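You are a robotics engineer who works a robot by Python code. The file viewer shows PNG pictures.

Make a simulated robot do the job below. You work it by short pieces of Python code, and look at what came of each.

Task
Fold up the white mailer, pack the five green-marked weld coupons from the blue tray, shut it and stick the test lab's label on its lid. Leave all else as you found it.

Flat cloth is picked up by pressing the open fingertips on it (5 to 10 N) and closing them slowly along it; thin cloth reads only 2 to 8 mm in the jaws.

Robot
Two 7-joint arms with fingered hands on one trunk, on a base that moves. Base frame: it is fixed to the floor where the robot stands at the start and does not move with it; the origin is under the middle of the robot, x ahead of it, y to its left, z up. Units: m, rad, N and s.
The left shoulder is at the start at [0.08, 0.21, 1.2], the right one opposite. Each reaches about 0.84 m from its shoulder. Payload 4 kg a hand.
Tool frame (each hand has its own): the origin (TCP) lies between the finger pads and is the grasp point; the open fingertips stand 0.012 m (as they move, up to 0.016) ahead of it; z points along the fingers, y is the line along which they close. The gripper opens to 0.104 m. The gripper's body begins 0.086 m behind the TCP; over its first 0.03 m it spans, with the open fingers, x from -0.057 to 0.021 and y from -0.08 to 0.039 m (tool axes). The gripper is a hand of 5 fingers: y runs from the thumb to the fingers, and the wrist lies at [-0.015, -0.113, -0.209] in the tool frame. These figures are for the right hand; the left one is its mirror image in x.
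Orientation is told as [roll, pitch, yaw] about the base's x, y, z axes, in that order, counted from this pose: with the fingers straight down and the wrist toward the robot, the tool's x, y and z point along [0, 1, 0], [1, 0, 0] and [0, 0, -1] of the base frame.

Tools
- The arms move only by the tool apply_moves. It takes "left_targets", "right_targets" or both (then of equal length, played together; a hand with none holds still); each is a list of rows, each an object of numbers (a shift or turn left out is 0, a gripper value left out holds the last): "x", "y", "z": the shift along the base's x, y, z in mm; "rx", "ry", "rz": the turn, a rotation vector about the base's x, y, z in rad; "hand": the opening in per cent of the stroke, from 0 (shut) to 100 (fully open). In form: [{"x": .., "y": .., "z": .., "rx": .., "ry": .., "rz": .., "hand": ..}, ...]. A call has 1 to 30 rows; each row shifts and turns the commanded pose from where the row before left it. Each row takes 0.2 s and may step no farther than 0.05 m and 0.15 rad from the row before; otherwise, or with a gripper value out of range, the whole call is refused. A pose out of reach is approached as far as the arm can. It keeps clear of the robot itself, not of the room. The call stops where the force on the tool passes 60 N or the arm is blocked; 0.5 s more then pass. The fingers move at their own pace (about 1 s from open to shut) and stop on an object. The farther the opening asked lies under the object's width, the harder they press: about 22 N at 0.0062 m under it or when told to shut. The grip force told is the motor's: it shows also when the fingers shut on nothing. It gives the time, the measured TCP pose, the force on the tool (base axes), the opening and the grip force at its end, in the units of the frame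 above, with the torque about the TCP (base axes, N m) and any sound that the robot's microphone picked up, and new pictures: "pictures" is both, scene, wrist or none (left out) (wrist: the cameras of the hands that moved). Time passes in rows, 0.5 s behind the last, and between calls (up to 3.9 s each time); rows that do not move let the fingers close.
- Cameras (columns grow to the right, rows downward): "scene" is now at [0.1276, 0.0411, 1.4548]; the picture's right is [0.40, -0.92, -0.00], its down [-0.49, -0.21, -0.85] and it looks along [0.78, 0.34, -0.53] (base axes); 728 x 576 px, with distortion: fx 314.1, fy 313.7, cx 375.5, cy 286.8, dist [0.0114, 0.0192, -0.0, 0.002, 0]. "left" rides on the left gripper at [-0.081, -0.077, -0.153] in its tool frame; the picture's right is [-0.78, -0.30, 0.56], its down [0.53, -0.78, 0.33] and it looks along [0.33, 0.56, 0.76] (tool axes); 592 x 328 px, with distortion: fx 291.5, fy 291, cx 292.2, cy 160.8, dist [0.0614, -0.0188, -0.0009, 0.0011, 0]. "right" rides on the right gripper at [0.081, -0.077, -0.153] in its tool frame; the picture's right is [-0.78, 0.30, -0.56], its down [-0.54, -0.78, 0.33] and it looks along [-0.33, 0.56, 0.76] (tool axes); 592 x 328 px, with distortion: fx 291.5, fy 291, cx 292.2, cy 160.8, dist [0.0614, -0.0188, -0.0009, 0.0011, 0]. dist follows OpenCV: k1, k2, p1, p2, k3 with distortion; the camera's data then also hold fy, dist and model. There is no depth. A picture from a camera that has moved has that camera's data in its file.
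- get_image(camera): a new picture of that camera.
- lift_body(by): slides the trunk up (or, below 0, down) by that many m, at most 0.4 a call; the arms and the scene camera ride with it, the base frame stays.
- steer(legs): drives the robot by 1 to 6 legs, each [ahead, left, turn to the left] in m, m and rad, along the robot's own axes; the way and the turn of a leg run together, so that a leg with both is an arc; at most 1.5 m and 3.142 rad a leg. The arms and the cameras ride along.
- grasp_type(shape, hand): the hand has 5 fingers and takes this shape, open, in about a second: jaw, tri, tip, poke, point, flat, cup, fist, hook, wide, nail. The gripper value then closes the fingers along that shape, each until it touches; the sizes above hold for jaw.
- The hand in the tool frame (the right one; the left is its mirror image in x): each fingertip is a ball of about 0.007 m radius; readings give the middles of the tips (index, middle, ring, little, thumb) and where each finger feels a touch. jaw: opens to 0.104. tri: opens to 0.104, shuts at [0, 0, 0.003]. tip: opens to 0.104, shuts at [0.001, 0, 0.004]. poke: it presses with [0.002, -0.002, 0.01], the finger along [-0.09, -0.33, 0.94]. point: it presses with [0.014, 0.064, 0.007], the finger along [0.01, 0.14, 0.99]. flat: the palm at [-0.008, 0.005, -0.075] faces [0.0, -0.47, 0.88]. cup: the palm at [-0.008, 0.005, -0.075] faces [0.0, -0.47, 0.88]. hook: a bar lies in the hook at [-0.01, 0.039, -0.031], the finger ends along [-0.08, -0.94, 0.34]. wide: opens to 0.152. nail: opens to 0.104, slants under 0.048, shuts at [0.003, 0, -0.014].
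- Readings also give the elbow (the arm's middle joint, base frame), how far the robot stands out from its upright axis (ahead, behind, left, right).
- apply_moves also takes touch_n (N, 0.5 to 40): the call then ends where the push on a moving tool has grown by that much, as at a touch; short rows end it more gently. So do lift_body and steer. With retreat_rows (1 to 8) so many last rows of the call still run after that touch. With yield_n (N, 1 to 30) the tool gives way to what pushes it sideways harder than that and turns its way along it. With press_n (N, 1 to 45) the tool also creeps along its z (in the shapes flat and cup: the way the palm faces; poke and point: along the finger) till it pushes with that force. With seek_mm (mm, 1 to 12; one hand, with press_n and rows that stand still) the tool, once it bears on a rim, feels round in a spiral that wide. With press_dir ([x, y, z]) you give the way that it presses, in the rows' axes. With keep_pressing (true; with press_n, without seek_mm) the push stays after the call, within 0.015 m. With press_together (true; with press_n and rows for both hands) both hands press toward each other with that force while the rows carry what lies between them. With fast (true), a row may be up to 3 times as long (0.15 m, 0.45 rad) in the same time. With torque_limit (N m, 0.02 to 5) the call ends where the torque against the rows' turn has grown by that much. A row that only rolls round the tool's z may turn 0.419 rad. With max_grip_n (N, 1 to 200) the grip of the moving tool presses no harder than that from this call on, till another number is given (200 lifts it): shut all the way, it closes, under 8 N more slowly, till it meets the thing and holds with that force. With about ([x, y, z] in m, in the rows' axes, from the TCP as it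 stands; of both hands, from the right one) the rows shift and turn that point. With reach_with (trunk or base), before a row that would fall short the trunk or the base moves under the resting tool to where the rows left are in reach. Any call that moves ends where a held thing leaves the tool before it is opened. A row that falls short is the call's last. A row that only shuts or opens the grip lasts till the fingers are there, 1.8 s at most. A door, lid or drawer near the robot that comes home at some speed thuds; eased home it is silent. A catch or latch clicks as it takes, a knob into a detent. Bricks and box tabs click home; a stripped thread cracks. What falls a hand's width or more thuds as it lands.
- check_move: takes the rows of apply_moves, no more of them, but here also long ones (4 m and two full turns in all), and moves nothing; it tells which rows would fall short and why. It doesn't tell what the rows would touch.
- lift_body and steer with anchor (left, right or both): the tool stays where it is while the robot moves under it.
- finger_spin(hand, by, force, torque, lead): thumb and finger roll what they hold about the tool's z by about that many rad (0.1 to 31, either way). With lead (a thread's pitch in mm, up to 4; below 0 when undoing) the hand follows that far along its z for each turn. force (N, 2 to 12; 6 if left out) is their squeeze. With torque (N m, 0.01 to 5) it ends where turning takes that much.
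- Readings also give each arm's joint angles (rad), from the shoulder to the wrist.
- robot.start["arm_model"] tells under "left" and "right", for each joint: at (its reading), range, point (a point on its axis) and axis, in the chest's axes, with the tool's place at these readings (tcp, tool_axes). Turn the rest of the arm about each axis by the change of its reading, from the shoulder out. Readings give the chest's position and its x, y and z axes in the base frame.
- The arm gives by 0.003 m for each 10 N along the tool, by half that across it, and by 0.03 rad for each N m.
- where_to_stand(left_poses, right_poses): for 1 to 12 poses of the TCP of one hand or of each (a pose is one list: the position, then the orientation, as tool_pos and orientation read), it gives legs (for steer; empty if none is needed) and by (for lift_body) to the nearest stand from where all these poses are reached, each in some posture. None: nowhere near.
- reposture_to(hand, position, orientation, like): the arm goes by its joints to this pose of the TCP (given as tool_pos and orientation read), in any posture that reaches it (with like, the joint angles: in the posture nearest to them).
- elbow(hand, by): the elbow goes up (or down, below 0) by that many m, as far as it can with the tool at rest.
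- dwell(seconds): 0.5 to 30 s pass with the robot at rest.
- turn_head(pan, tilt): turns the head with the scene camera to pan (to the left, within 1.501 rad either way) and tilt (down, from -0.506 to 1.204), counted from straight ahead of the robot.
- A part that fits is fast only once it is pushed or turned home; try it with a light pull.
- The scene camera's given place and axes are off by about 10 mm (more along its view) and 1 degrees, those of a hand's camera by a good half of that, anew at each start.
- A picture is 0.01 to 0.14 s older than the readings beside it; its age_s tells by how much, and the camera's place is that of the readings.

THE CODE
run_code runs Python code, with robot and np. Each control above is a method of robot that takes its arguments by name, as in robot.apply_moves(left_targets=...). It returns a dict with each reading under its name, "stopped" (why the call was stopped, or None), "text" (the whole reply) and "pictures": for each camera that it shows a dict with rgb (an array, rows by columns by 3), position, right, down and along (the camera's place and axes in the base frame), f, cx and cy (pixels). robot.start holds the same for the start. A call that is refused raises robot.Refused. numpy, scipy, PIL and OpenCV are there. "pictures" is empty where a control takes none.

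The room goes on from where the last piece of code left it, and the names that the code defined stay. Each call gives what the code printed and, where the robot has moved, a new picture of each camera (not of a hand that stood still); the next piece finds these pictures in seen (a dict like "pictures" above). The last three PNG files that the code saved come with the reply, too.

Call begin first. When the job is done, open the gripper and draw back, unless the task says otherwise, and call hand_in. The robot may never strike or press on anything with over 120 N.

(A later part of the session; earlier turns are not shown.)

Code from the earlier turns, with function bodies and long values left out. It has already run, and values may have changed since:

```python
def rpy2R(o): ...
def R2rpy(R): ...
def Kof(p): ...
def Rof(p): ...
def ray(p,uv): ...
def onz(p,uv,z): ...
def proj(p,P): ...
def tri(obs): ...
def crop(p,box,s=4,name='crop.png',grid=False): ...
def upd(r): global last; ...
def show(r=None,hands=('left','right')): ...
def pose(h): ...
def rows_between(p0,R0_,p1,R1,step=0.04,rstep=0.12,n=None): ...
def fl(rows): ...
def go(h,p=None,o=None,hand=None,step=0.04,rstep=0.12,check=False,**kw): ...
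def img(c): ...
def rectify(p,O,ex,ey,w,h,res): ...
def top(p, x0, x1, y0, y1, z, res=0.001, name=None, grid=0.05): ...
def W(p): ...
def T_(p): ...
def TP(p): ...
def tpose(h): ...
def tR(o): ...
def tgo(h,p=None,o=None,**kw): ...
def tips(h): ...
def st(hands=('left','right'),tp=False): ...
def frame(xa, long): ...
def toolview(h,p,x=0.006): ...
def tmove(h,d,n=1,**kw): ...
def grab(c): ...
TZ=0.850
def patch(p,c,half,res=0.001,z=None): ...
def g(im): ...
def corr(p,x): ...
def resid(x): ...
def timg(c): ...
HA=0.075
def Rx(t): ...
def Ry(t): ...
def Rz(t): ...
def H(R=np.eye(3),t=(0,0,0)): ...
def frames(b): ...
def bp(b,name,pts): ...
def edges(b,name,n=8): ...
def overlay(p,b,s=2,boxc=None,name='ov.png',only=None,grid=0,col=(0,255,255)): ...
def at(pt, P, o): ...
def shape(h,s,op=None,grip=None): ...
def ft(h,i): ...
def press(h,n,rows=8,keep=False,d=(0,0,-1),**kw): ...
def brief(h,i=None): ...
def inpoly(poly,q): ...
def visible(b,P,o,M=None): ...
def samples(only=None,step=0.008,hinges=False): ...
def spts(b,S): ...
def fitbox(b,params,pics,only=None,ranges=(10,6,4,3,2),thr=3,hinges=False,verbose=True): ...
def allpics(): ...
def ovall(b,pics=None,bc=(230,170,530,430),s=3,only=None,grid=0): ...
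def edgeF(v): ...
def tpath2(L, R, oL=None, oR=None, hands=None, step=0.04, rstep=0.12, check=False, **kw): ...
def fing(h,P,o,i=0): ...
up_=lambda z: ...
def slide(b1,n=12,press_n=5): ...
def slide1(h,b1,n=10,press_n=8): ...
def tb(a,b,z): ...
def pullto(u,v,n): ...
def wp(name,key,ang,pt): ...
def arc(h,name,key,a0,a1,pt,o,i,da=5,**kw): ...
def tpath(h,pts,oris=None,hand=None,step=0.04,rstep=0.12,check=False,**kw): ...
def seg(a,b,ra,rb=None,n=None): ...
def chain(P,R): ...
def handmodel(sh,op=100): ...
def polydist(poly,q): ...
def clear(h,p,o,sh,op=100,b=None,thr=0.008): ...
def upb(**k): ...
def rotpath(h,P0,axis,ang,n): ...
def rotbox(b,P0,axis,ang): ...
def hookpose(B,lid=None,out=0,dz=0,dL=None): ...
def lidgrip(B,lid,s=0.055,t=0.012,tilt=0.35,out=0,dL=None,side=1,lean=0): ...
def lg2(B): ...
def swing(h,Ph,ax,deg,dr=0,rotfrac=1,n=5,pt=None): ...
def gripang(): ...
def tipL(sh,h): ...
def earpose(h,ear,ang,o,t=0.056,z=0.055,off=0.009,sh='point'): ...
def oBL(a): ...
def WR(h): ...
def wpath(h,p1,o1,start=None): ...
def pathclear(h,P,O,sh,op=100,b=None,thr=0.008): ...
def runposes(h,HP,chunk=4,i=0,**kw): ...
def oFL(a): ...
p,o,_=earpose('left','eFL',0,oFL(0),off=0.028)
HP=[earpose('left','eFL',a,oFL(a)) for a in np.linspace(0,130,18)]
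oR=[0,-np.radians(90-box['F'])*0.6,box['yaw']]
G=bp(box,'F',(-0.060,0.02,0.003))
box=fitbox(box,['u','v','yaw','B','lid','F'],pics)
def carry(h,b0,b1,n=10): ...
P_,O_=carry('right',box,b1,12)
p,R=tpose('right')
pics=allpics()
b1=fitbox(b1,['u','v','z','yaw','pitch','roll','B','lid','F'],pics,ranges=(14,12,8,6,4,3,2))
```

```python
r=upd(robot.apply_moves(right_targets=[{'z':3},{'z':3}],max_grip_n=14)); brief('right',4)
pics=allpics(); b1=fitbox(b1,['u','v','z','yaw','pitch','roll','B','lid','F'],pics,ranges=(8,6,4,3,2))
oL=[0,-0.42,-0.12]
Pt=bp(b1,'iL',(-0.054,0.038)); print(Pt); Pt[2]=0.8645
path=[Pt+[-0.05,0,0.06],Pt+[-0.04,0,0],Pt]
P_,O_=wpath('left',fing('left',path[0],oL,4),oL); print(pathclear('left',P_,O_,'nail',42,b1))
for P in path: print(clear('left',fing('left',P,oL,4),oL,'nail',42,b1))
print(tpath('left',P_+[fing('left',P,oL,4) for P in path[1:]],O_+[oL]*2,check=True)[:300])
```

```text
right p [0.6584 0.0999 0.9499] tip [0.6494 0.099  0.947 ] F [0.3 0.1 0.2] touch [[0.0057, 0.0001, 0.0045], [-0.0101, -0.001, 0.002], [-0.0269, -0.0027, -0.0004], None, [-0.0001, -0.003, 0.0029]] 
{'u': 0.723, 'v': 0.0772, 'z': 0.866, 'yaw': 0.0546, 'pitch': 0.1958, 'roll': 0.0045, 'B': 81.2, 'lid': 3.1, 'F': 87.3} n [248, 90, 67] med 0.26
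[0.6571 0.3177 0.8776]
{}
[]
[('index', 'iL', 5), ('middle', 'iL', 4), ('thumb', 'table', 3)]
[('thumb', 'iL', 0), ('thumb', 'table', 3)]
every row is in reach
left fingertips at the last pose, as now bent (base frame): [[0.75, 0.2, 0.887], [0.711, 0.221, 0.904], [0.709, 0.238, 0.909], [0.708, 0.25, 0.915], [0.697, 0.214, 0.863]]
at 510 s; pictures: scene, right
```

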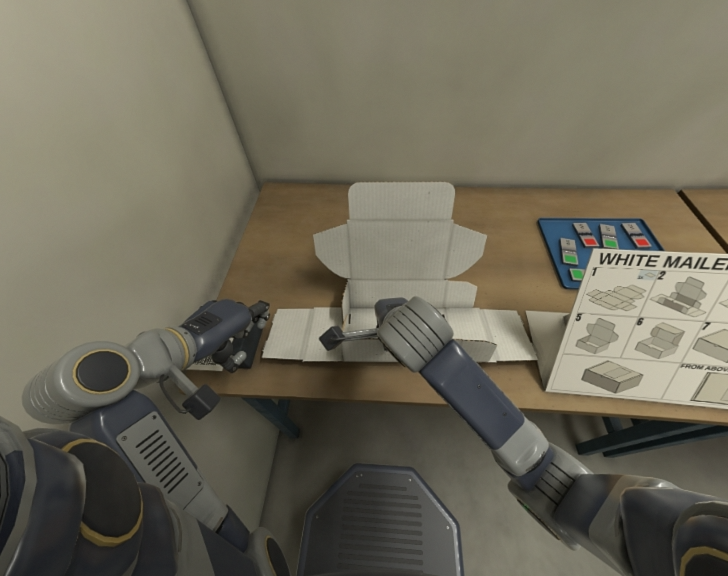

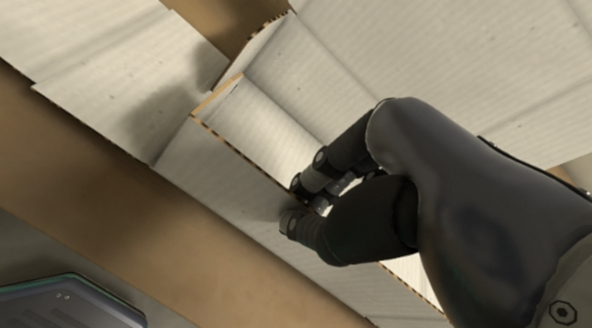

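```python
r=tpath('left',P_,O_); print(T_(r['left_elbow']))
r=tpath('left',[fing('left',P,oL,4) for P in path[1:]],[oL]*2,step=0.01); brief('left',4)
a=timg('left')
b2=dict(b1); b2.update(pitch=0.03,roll=0.02,z=TZ+0.008,u=b1['u']-0.002)
P_,O_=carry('right',b1,b2,8); r=tpath('right',P_,O_); brief('right',4); brief('left',4)
r=upd(robot.apply_moves(right_targets=[{'hand':30}],max_grip_n=200))
pics=allpics(); b2=fitbox(b2,['u','v','z','yaw','pitch','roll','B','lid','F','oL'],pics,ranges=(12,8,6,4,3,2))
ovall(b2,pics,(220,140,560,440))
```

```text
[0.1805 0.2337 1.0494]
left p [0.6916 0.3143 0.862 ] tip [0.6575 0.3178 0.8636] F [-0.6  0.3 -0.3] touch [None, None, None, None, [0.0038, -0.0387, -0.0369]] 
right p [0.6425 0.0978 0.9319] tip [0.634  0.0973 0.9285] F [-0.4  0.3  0.7] touch [[0.0085, 0.0006, 0.0039], [-0.0095, -0.0015, 0.0022], [-0.0265, -0.0037, -0.0014], None, [-0.0003, -0.004, 0.0029]] 
left p [0.6911 0.3142 0.8623] tip [0.657  0.3177 0.8638] F [ 0.5 -0.4  0.4] touch [None, None, None, None, [0.0041, -0.0401, -0.0295]] 
{'u': 0.7215, 'v': 0.0759, 'z': 0.8599, 'yaw': 0.0388, 'pitch': 0.1036, 'roll': -0.0014, 'B': 80.3, 'lid': 4.3, 'F': 82.1, 'oL': 5.1} n [259, 25, 75] med 0.29
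at 519 s; pictures: scene, right, left, ov.png
```

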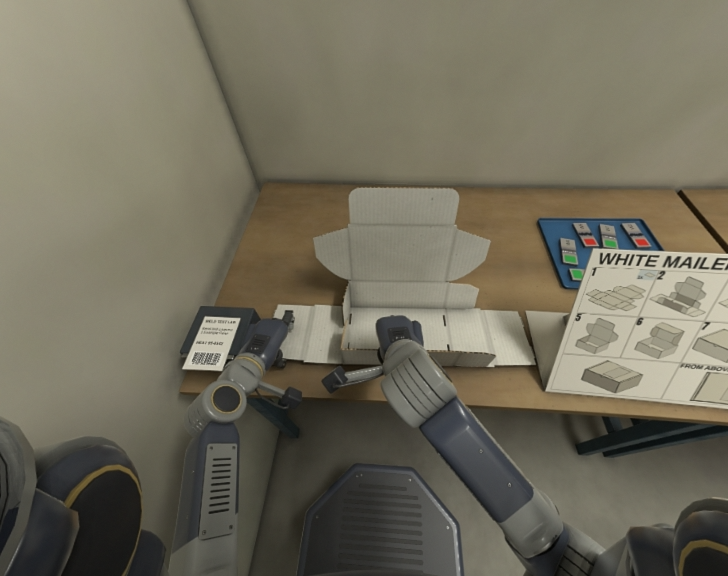

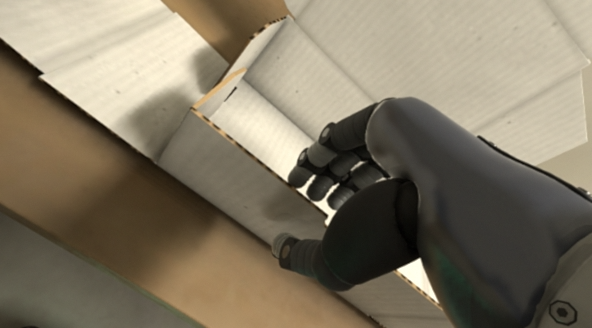

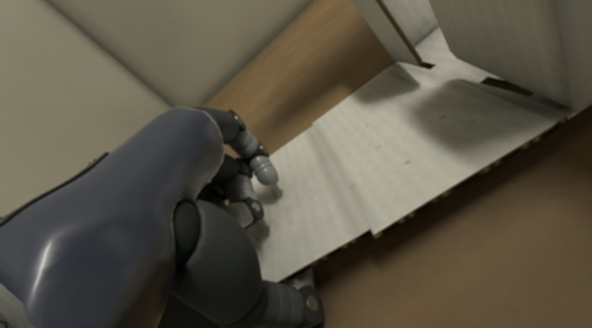

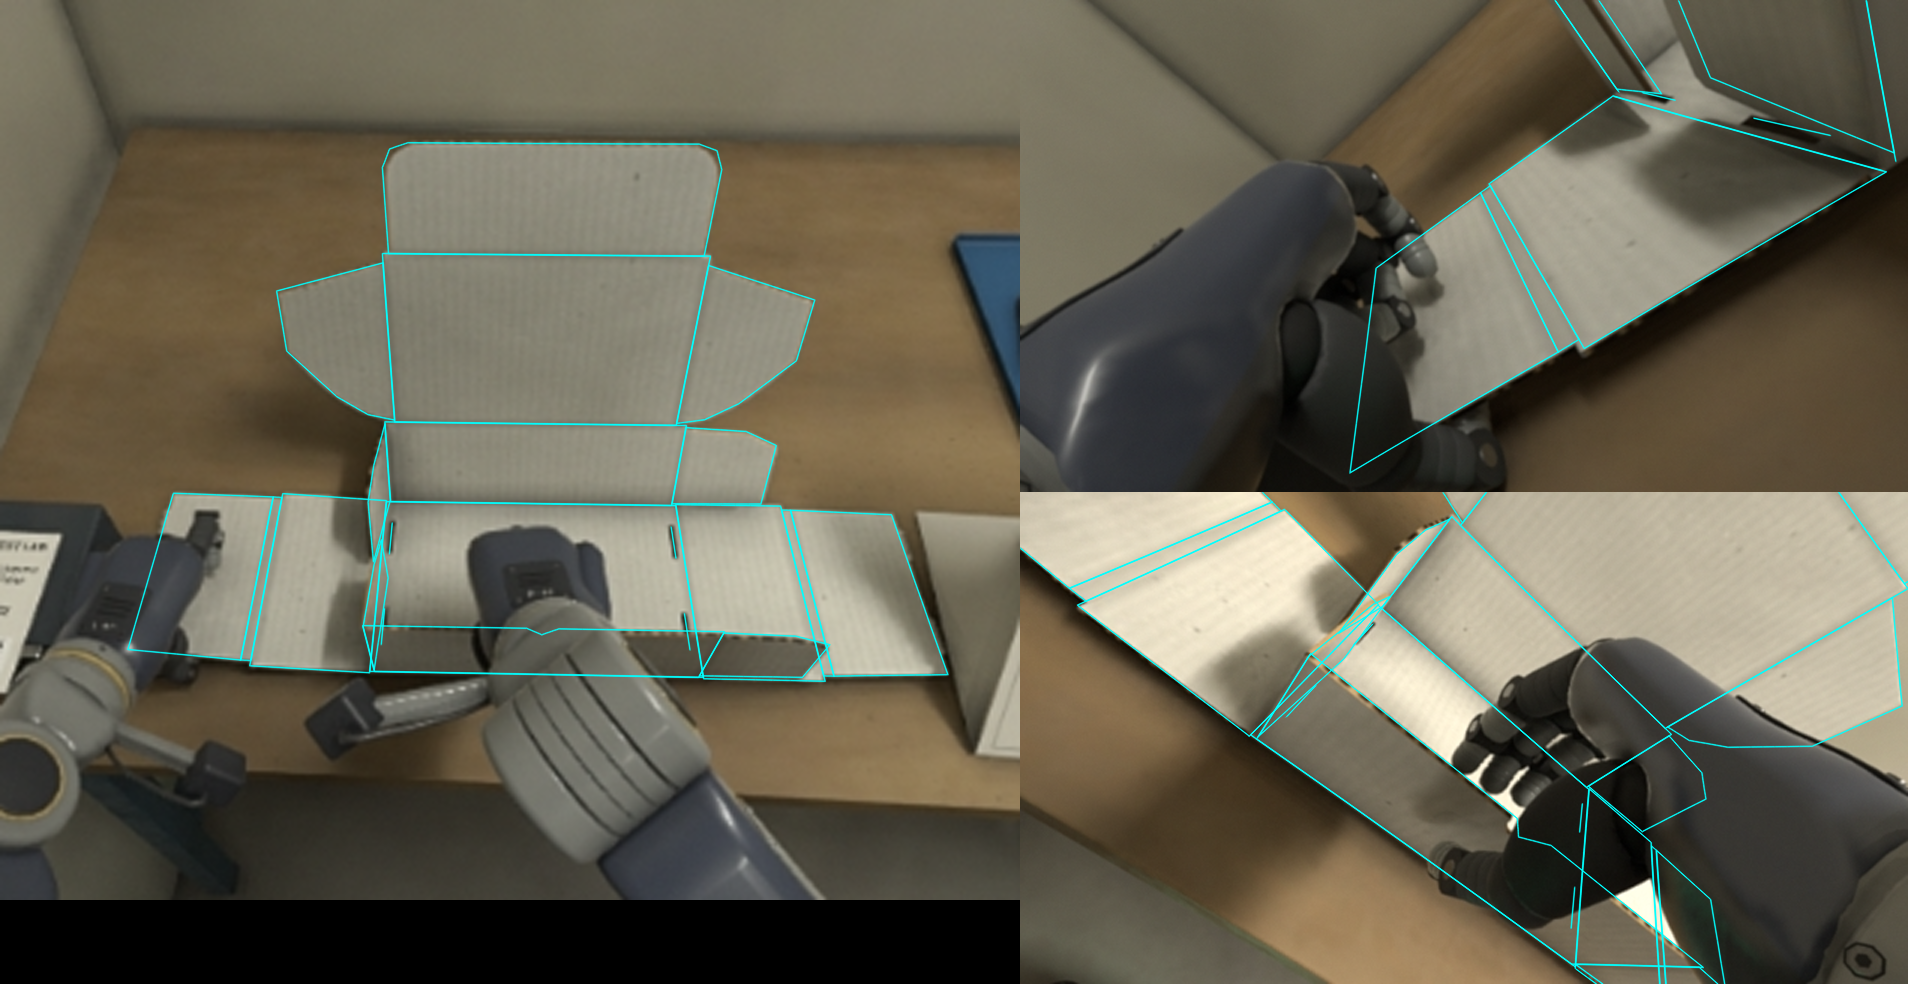

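```python
r=upd(robot.apply_moves(right_targets=[{'hand':100}]))
box.update(u=b2['u']-0.001,v=b2['v'],yaw=b2['yaw'],F=82,B=81,lid=4,oL=10)
oR=[0,0,box['yaw']]
C=tb(-0.079,-0.05,0.016)
r=tpath('right',[C+up_(0.065),C+up_(0.03)],[oR]*2,step=0.02)
r=tpath('right',[C+up_(0.004)],[oR],step=0.006)
r=press('right',20,12,keep=True); brief('right',1); brief('left',4)
for k in range(3):
    pics=allpics(); box=fitbox(box,['u','v','yaw','B','lid','F','oL','eFL','eBL'],pics,ranges=(8,6,4,3,2))
    if k<2: r=upd(robot.dwell(seconds=20))
ovall(box,pics,(220,140,560,440))
```

```text
right p [0.6416 0.0241 0.8612] tip [0.7013 0.0146 0.8602] F [-6.3 -2.8 20.6] touch [None, [-0.0091, 0.0615, 0.0123], None, None, [0.0002, -0.0605, 0.0091]] 
left p [0.689  0.3151 0.8639] tip [0.6554 0.3174 0.8646] F [ 0.8  0.3 -1.5] touch [None, None, None, None, [-0.0033, -0.0274, -0.0215]] 
{'u': 0.722, 'v': 0.0752, 'yaw': 0.0366, 'B': 81.3, 'lid': 2.8, 'F': 81.6, 'oL': 9.6, 'eFL': 90.8, 'eBL': 83.1} n [261, 22, 33] med 0.25
{'u': 0.7222, 'v': 0.0756, 'yaw': 0.0361, 'B': 80.4, 'lid': 3.9, 'F': 82.5, 'oL': 9.7, 'eFL': 91.4, 'eBL': 83.6} n [262, 23, 32] med 0.27
{'u': 0.7222, 'v': 0.0757, 'yaw': 0.0362, 'B': 80.3, 'lid': 4.0, 'F': 82.6, 'oL': 9.7, 'eFL': 91.4, 'eBL': 83.6} n [262, 24, 33] med 0.26
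at 570 s; pictures: scene, right, ov.png
```

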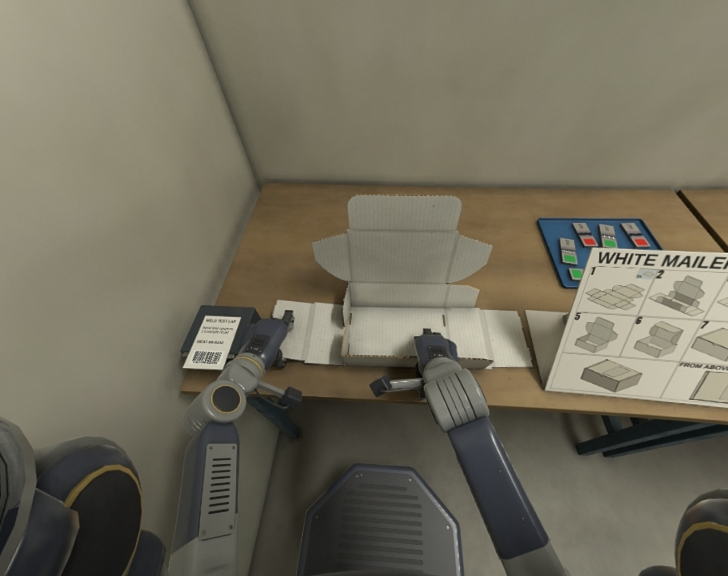

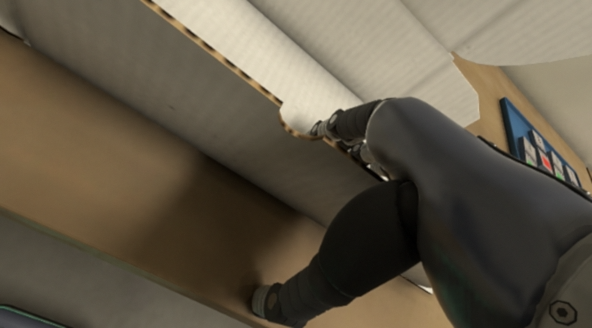

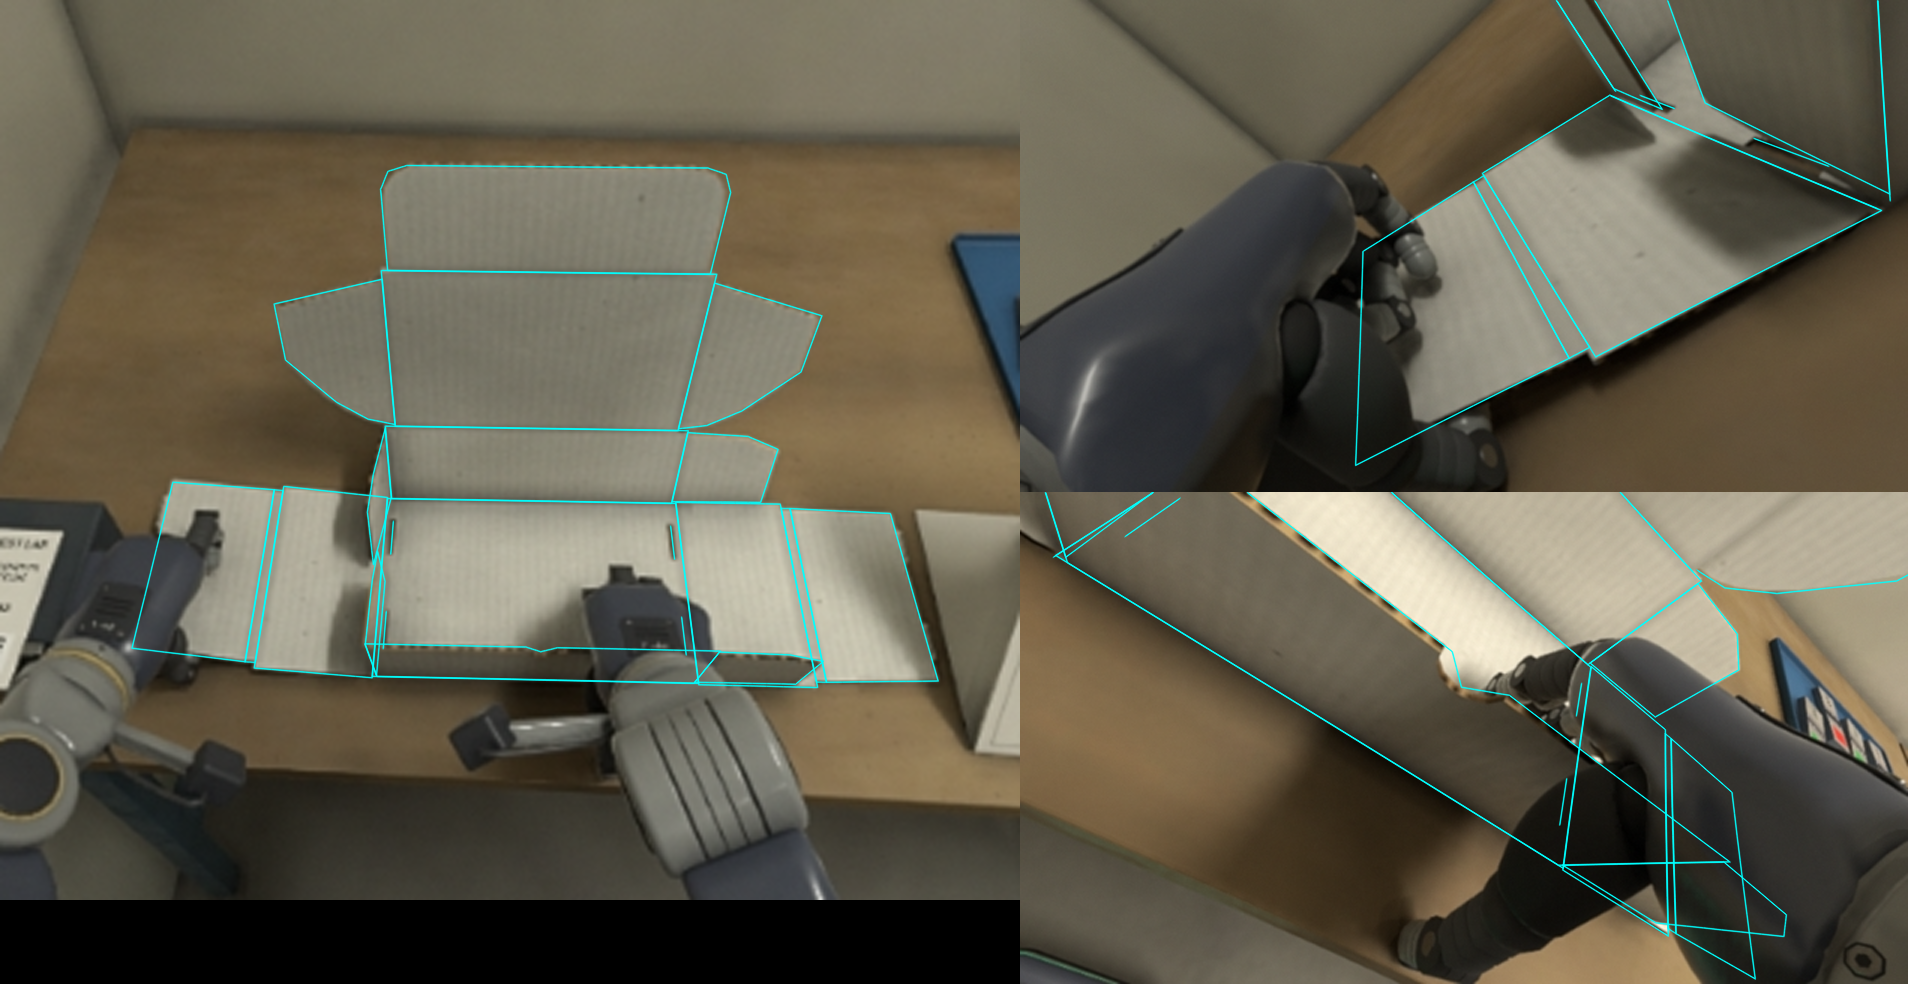

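```python
def flap_pose(h,side,ang,o,pt,psi=0,i=4):
    b=upb(**{'o'+side:ang,'s'+side:psi/2,'i'+side:psi/2})
    P=bp(b,'i'+side,pt); return fing(h,P,o,i),o,b
Mi=np.linalg.inv(frames(box)['iL']); ptc=(Mi@np.r_[tips('left')[4],1])[:3]; print(ptc)
def oflap(a):
    return Rx(np.radians(a-10)*0.55)@tR([0,-0.42,np.interp(a,[10,55],[-0.12,-0.55])])
HP=[flap_pose('left','L',a,oflap(a),ptc) for a in np.linspace(10,58,13)[1:]]
for x in HP[3::4]: print(np.round(x[0]+x[1]@WR('left'),3),clear('left',x[0],x[1],'nail',42,x[2]))
print(tpath('left',[x[0] for x in HP],[x[1] for x in HP],check=True)[:200])
```

```text
[-0.0578  0.0386 -0.0091]
[0.511 0.344 1.051] [('thumb', 'iL', 0)]
[0.523 0.323 1.092] [('ring', 'iL', 8), ('little', 'iL', 7), ('thumb', 'iL', 0)]
[0.534 0.286 1.128] [('ring', 'iL', 6), ('little', 'iL', 4), ('thumb', 'iL', 0)]
every row is in reach
left fingertips at the last pose, as now bent (base frame): [[0.732, 0.12, 0.964], [0.704, 0.144, 0.993], [0.708, 0.157, 1.006], [0.712, 0.164, 1.016], [0.691, 0.162, 0.956]]
at 572 s; pictures: scene
```

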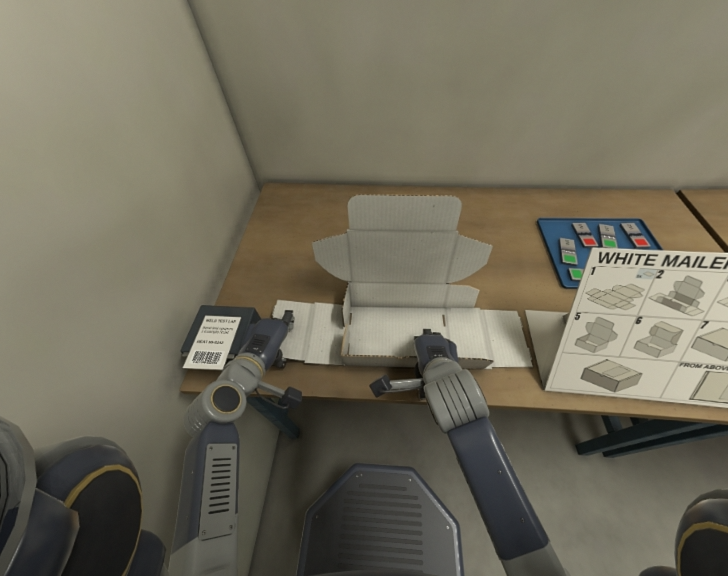

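```python
def oflap(a):
    return Rx(np.radians(a-10)*0.7)@tR([0,-0.42,np.interp(a,[10,55],[-0.12,-0.55])])
ptc[0]=-0.056
HP=[flap_pose('left','L',a,oflap(a),ptc) for a in np.linspace(10,58,13)[1:]]
runposes('left',HP,4,4)
pics=allpics(); b=fitbox(upb(oL=55,sL=2,iL=2),['u','v','yaw','B','F','oL','sL','iL'],pics,ranges=(12,8,6,4,3,2))
ovall(b,pics,(220,140,560,440))
```

```text
tip [0.6587 0.3104 0.8987] F [-0.6  0.7 -1.1] elb [0.226 0.26  1.012] touch [4]
tip [0.6583 0.2882 0.9315] F [-1.1  0.5 -0.2] elb [0.242 0.276 1.005] touch [4]
tip [0.6598 0.2665 0.9587] F [-0.5  0.9 -0.5] elb [0.269 0.293 0.993] touch [4]
{'u': 0.7231, 'v': 0.076, 'yaw': 0.0318, 'B': 80.4, 'F': 82.4, 'oL': 55.1, 'sL': 11.4, 'iL': -1.5} n [258, 53, 30] med 0.29
at 578 s; pictures: scene, left, ov.png
```

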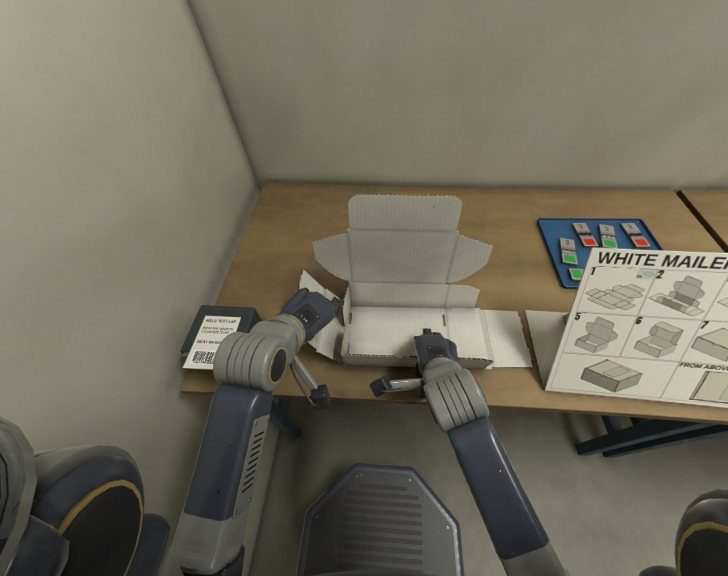

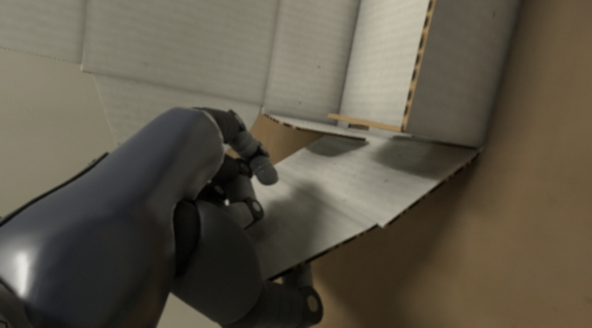

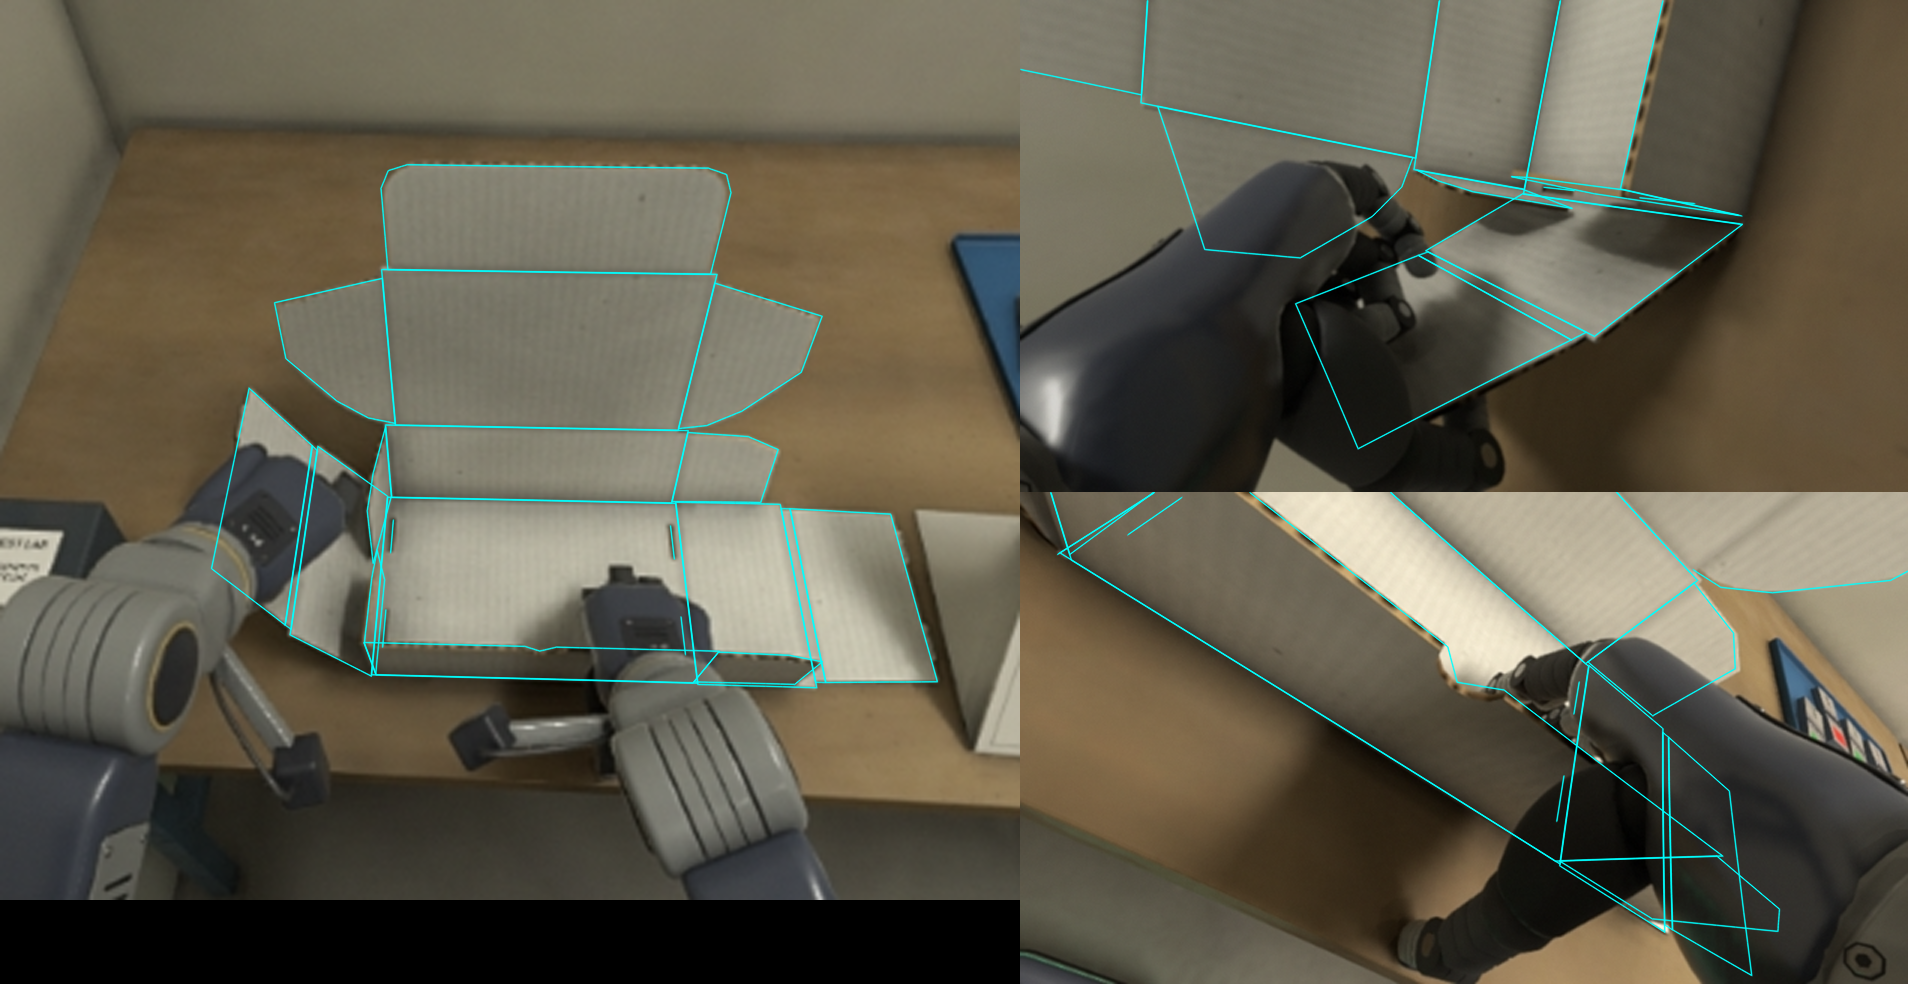

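```python
HP=[flap_pose('left','L',a,oflap(a),ptc) for a in (50,42,34,26)]
runposes('left',HP,4,4)
r=tmove('left',[-0.035,0.005,0],3)
r=tmove('left',[-0.01,0,0.06],3)
pics=allpics(); box=fitbox(upb(oL=33,sL=2,iL=2),['u','v','yaw','B','F','oL','sL'],pics,ranges=(12,8,6,4,3,2))
oL=[0,-0.3,-0.5]
pt=(-0.062,0.10,-0.0105)
P0=fing('left',wp('F','F',68,pt),oL,4)
P_,O_=wpath('left',P0+up_(0.06),oL); print(pathclear('left',P_+[P0],O_+[oL],'nail',42))
print(clear('left',fing('left',wp('F','F',95,pt),oL,4),oL,'nail',42,upb(F=95)))
print(tpath('left',P_+[P0,fing('left',wp('F','F',95,pt),oL,4)],O_+[oL]*2,check=True)[:300])
```

```text
tip [0.6573 0.3104 0.8996] F [ 0.8 -0.1 -0.5] elb [0.225 0.258 1.014] touch []
{'u': 0.7231, 'v': 0.0753, 'yaw': 0.0331, 'B': 80.3, 'F': 82.8, 'oL': 27.7, 'sL': -0.8} n [264, 85, 35] med 0.3
{('middle', 'F'): -5, ('middle', 'eFL'): 7, ('ring', 'F'): 4, ('ring', 'eFL'): -4, ('little', 'eFL'): 6}
[('thumb', 'F', 1), ('thumb', 'eFL', 8)]
every row is in reach
left fingertips at the last pose, as now bent (base frame): [[0.705, 0.036, 0.932], [0.679, 0.068, 0.954], [0.684, 0.085, 0.96], [0.688, 0.095, 0.967], [0.66, 0.07, 0.915]]
at 586 s; pictures: scene, left
```

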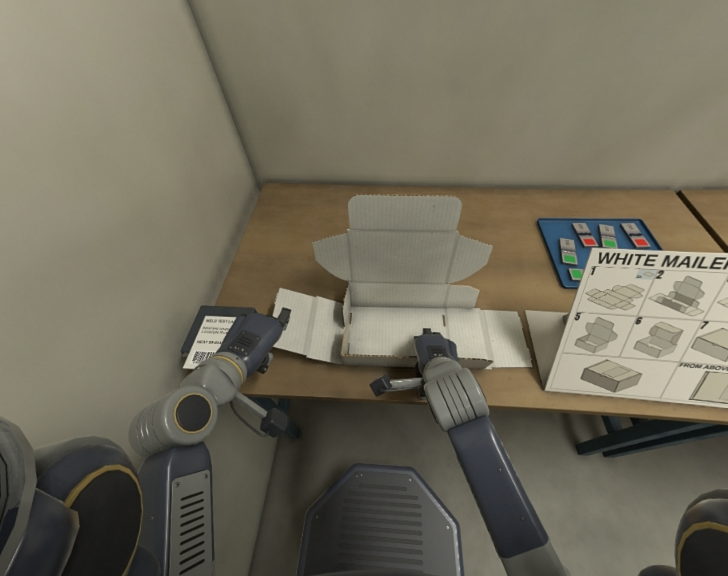

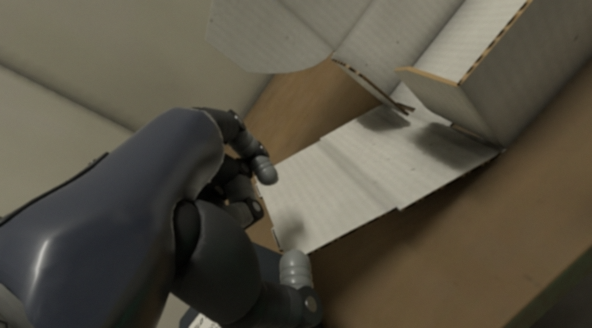

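```python
r=tmove('left',[0,0,0.04],2)
shape('left','point')
oF=[0,-0.35,-0.55]
def fp(h,name,key,ang,pt,o,sh='point'):
    b=upb(**{key:ang}); return at(tipL(sh,h),bp(b,name,pt),o),o,b
ptF=(-0.066,0.10,-0.009)
P0=fp('left','F','F',66,ptF,oF)[0]
P_,O_=wpath('left',P0+up_(0.05),oF); print(pathclear('left',P_+[P0],O_+[oF],'point'))
x=fp('left','F','F',96,ptF,oF); print(clear('left',x[0],oF,'point',b=x[2]))
r=tpath('left',P_+[P0],O_+[oF],step=0.02); st(('left',))
for a in (80,86,90,93,96):
    r=tpath('left',[fp('left','F','F',a,ptF,oF)[0]],[oF],step=0.004); r=upd(robot.dwell(seconds=0.6))
    F=T_(r['left_mean force']); print(a,np.round(F,1),tips('left')[0])
    if F[0]<-3.2: break
pics=allpics(); b=fitbox(upb(F=92),['u','v','yaw','F'],pics)
r=tpath('left',[fp('left','F','F',a,ptF,oF)[0] for a in (88,82,76,68)],[oF]*4,step=0.004)
pics=allpics(); box=fitbox(upb(F=88),['u','v','yaw','F','eFL'],pics)
```

```text
{}
[('index', 'F', 0), ('index', 'eFL', 7)]
t 593.3 stopped None
left point p [0.5642 0.2142 0.8841] o [ 0.002 -0.346 -0.554] F [-0.5  0.  -0.2] w 0.0 g 0.2 q [0.131, -0.831, 0.051, 2.168, 0.997, -0.742, -1.262] elb [0.131 0.268 1.093]
   right_still pressing with : 20
   right_touch : [None, [-0.0087, 0.062, 0.0115], None, None, [0.0045, -0.0617, 0.0074]]
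   left joints allow a turn about the tool's z of : [1.745, -0.175]
80 [-0.  -0.1  0.1] [0.6235 0.1719 0.9165]
86 [-0.1  0.2  0.1] [0.6296 0.174  0.916 ]
90 [-0.5 -0.1 -0.4] [0.6325 0.1748 0.9183]
93 [-0.6  0.1  0.1] [0.6381 0.173  0.9169]
96 [-3.1  0.2  0.6] [0.6403 0.1715 0.9159]
{'u': 0.7248, 'v': 0.0755, 'yaw': 0.0194, 'F': 92.2} n [261, 35, 32] med 0.25
{'u': 0.725, 'v': 0.0755, 'yaw': 0.0194, 'F': 89.7, 'eFL': 87.0} n [263, 40, 32] med 0.26
at 605 s; pictures: scene, left
```

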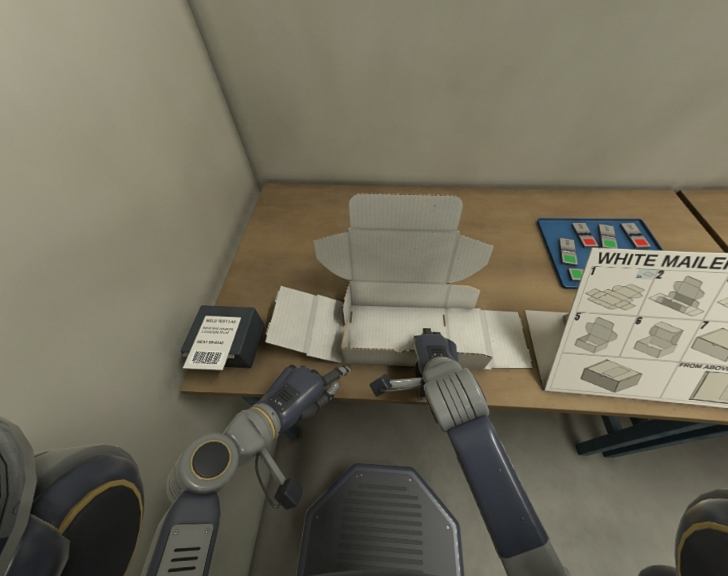

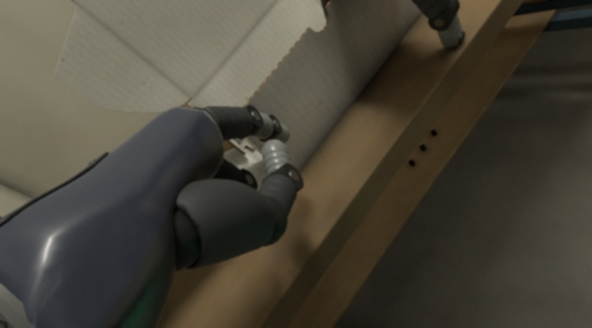

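```python
ptB=(0.062,0.102,-0.009)
for o in ([-0.3,-0.1,-1.5],[-0.45,-0.15,-1.5],[-0.3,-0.1,-1.8]):
    for a,bb in ((66,80),(80,80),(93,93)):
        p=fp('left','B','B',a,ptB,o)[0]; print(o,a,np.round(p+tR(o)@WR('left'),3),clear('left',p,o,'point',b=upb(B=bb)))
oB=[-0.45,-0.15,-1.5]
P0=fp('left','B','B',64,ptB,oB)[0]
print(tpath('left',[P0+[0.0,0.0,0.2],P0],[oB]*2,check=True,step=0.3,rstep=2)[:400])
```

```text
[-0.3, -0.1, -1.5] 66 [0.906 0.381 1.077] []
[-0.3, -0.1, -1.5] 80 [0.893 0.381 1.084] [('index', 'B', 0), ('index', 'lid', 3), ('index', 'eBL', 5), ('index', 'dL', 3), ('thumb', 'dL', 1)]
[-0.3, -0.1, -1.5] 93 [0.879 0.381 1.087] [('index', 'B', 1), ('index', 'lid', 7), ('index', 'eBL', 5), ('index', 'dL', 8), ('thumb', 'dL', 5)]
[-0.45, -0.15, -1.5] 66 [0.934 0.389 1.052] []
[-0.45, -0.15, -1.5] 80 [0.92  0.389 1.059] [('index', 'B', 0), ('index', 'lid', 6), ('index', 'eBL', 5), ('index', 'dL', 6), ('thumb', 'dL', 6)]
[-0.45, -0.15, -1.5] 93 [0.906 0.389 1.062] [('index', 'B', 1), ('index', 'eBL', 5)]
[-0.3, -0.1, -1.8] 66 [0.963 0.35  1.077] []
[-0.3, -0.1, -1.8] 80 [0.949 0.35  1.084] [('index', 'B', 0), ('index', 'lid', 4), ('index', 'eBL', 5), ('index', 'dL', 4)]
[-0.3, -0.1, -1.8] 93 [0.935 0.35  1.087] [('index', 'B', 1), ('index', 'lid', 8), ('index', 'eBL', 5)]
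left hand would fall short: row 3 (row 3: joint 4 at its end (1 is at the shoulder); short by 0.071 m and 0.0 rad; the last pose is in reach with the trunk moved by -0.1 m; with reach_with the robot looks for a place from which the rows are in reach)
left fingertips at the last pose, as now bent (base frame): [[0.851, 0.053, 0.903], [0.904, 0.124, 0.934], [0.92, 0.125, 0.932], [0.933, 0.124, 0.931
at 607 s; pictures: scene
```

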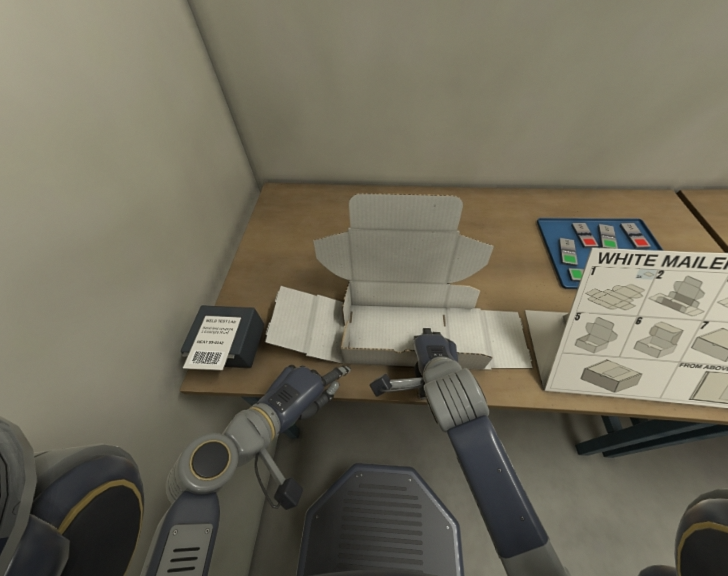

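```python
oB=[0.0,-0.1,-0.55]
pics=allpics(); box=fitbox(box,['B','lid','eBL'],pics)
def earTop(B,dz=0): 
    b=upb(B=B); return at(tipL('point','left'),bp(b,'eBL',(0.0765,0.040))+up_(0.007+dz),oB),b
p,b=earTop(box['B'],0.012); print(clear('left',p,oB,'point')); p2,b2=earTop(92); print(p,p2,clear('left',p2,oB,'point',b=b2))
P_,O_=wpath('left',p+up_(0.02),oB,start=(tpose('left')[0]+up_(0.08),tpose('left')[1])); print(pathclear('left',P_,O_,'point'))
r=tmove('left',[0,0,0.08],3); r=tpath('left',P_+[p],O_+[oB],step=0.02)
pics=allpics(); box=fitbox(box,['B','lid','eBL'],pics)
e=bp(box,'eBL',(0.0765,0.040))-tips('left')[0]; print(e); 
crop(pics[1],(200,70,400,220),4,'a.png')
```

```text
{'B': 81.0, 'lid': 3.2, 'eBL': 83.9} n [263, 42, 31] med 0.25
[]
[0.7227 0.2385 0.9463] [0.7075 0.2382 0.9276] [('index', 'eBL', -1)]
{}
{'B': 80.8, 'lid': 3.3, 'eBL': 83.1} n [248, 55, 33] med 0.25
[ 0.0024 -0.0001 -0.021 ]
at 615 s; pictures: scene, left, a.png
```

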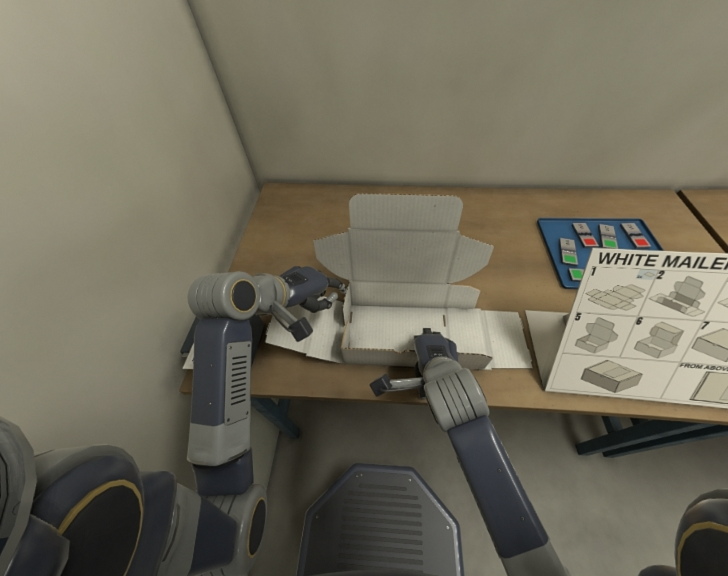

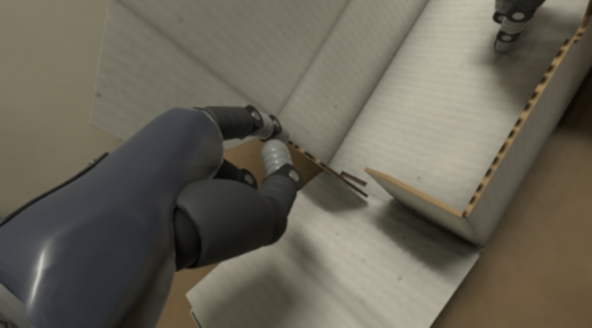

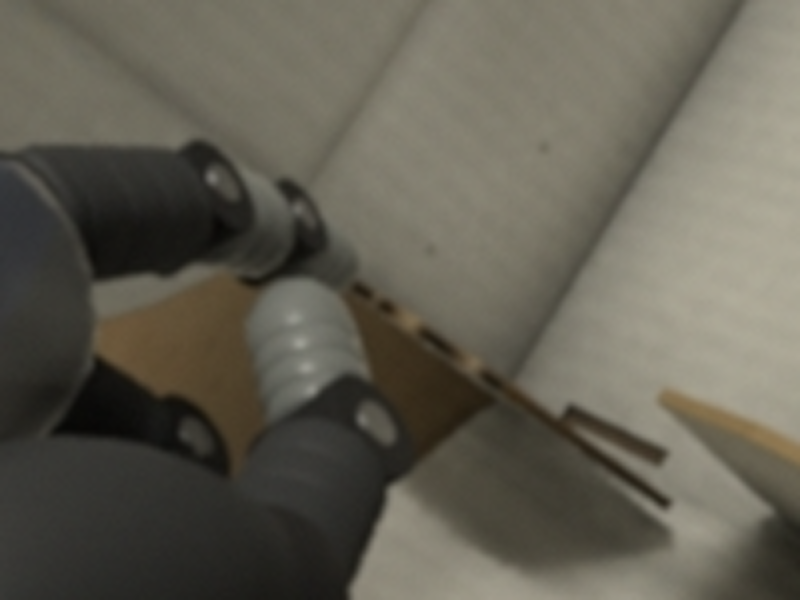

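```python
for B in (81,85,89,92,95):
    r=tpath('left',[earTop(B)[0]],[oB],step=0.003); r=upd(robot.dwell(seconds=0.6))
    F=T_(r['left_mean force']); print(B,np.round(F,1),tips('left')[0],r.get('left_touch'))
    if F[2]>2.5: break
pics=allpics(); b=fitbox(upb(B=91),['B','lid','eBL'],pics,ranges=(12,8,6,4,3,2))
r=tmove('left',[0,0.0,0.015],5); r=tmove('left',[-0.02,0.03,0.05],3)
pics=allpics(); box=fitbox(b,['u','v','yaw','B','lid','eBL','F','oL'],pics,ranges=(12,8,6,4,3,2))
```

```text
81 [-0.  -0.1  1.5] [0.7703 0.1937 0.9407] [[-0.014, 0.0614, 0.006], None, None, None, None]
85 [-0.6 -0.   1. ] [0.7625 0.195  0.9373] [[-0.0145, 0.0627, 0.0063], None, None, None, None]
89 [-0.2  0.1  0.9] [0.7578 0.1964 0.9358] [[-0.012, 0.0619, 0.0068], None, None, None, None]
92 [0.8 0.  1.6] [0.7538 0.1946 0.9338] [[-0.0139, 0.0622, 0.0055], None, None, None, None]
95 [-0.4  0.1  2.4] [0.7494 0.1938 0.933 ] [[-0.0108, 0.0687, 0.0048], None, None, None, None]
{'B': 89.7, 'lid': 3.5, 'eBL': 83.2} n [241, 44, 32] med 0.48
{'u': 0.7248, 'v': 0.0759, 'yaw': 0.0193, 'B': 88.1, 'lid': 3.5, 'eBL': 83.2, 'F': 90.0, 'oL': 27.9} n [248, 63, 28] med 0.27
at 629 s; pictures: scene, left
```

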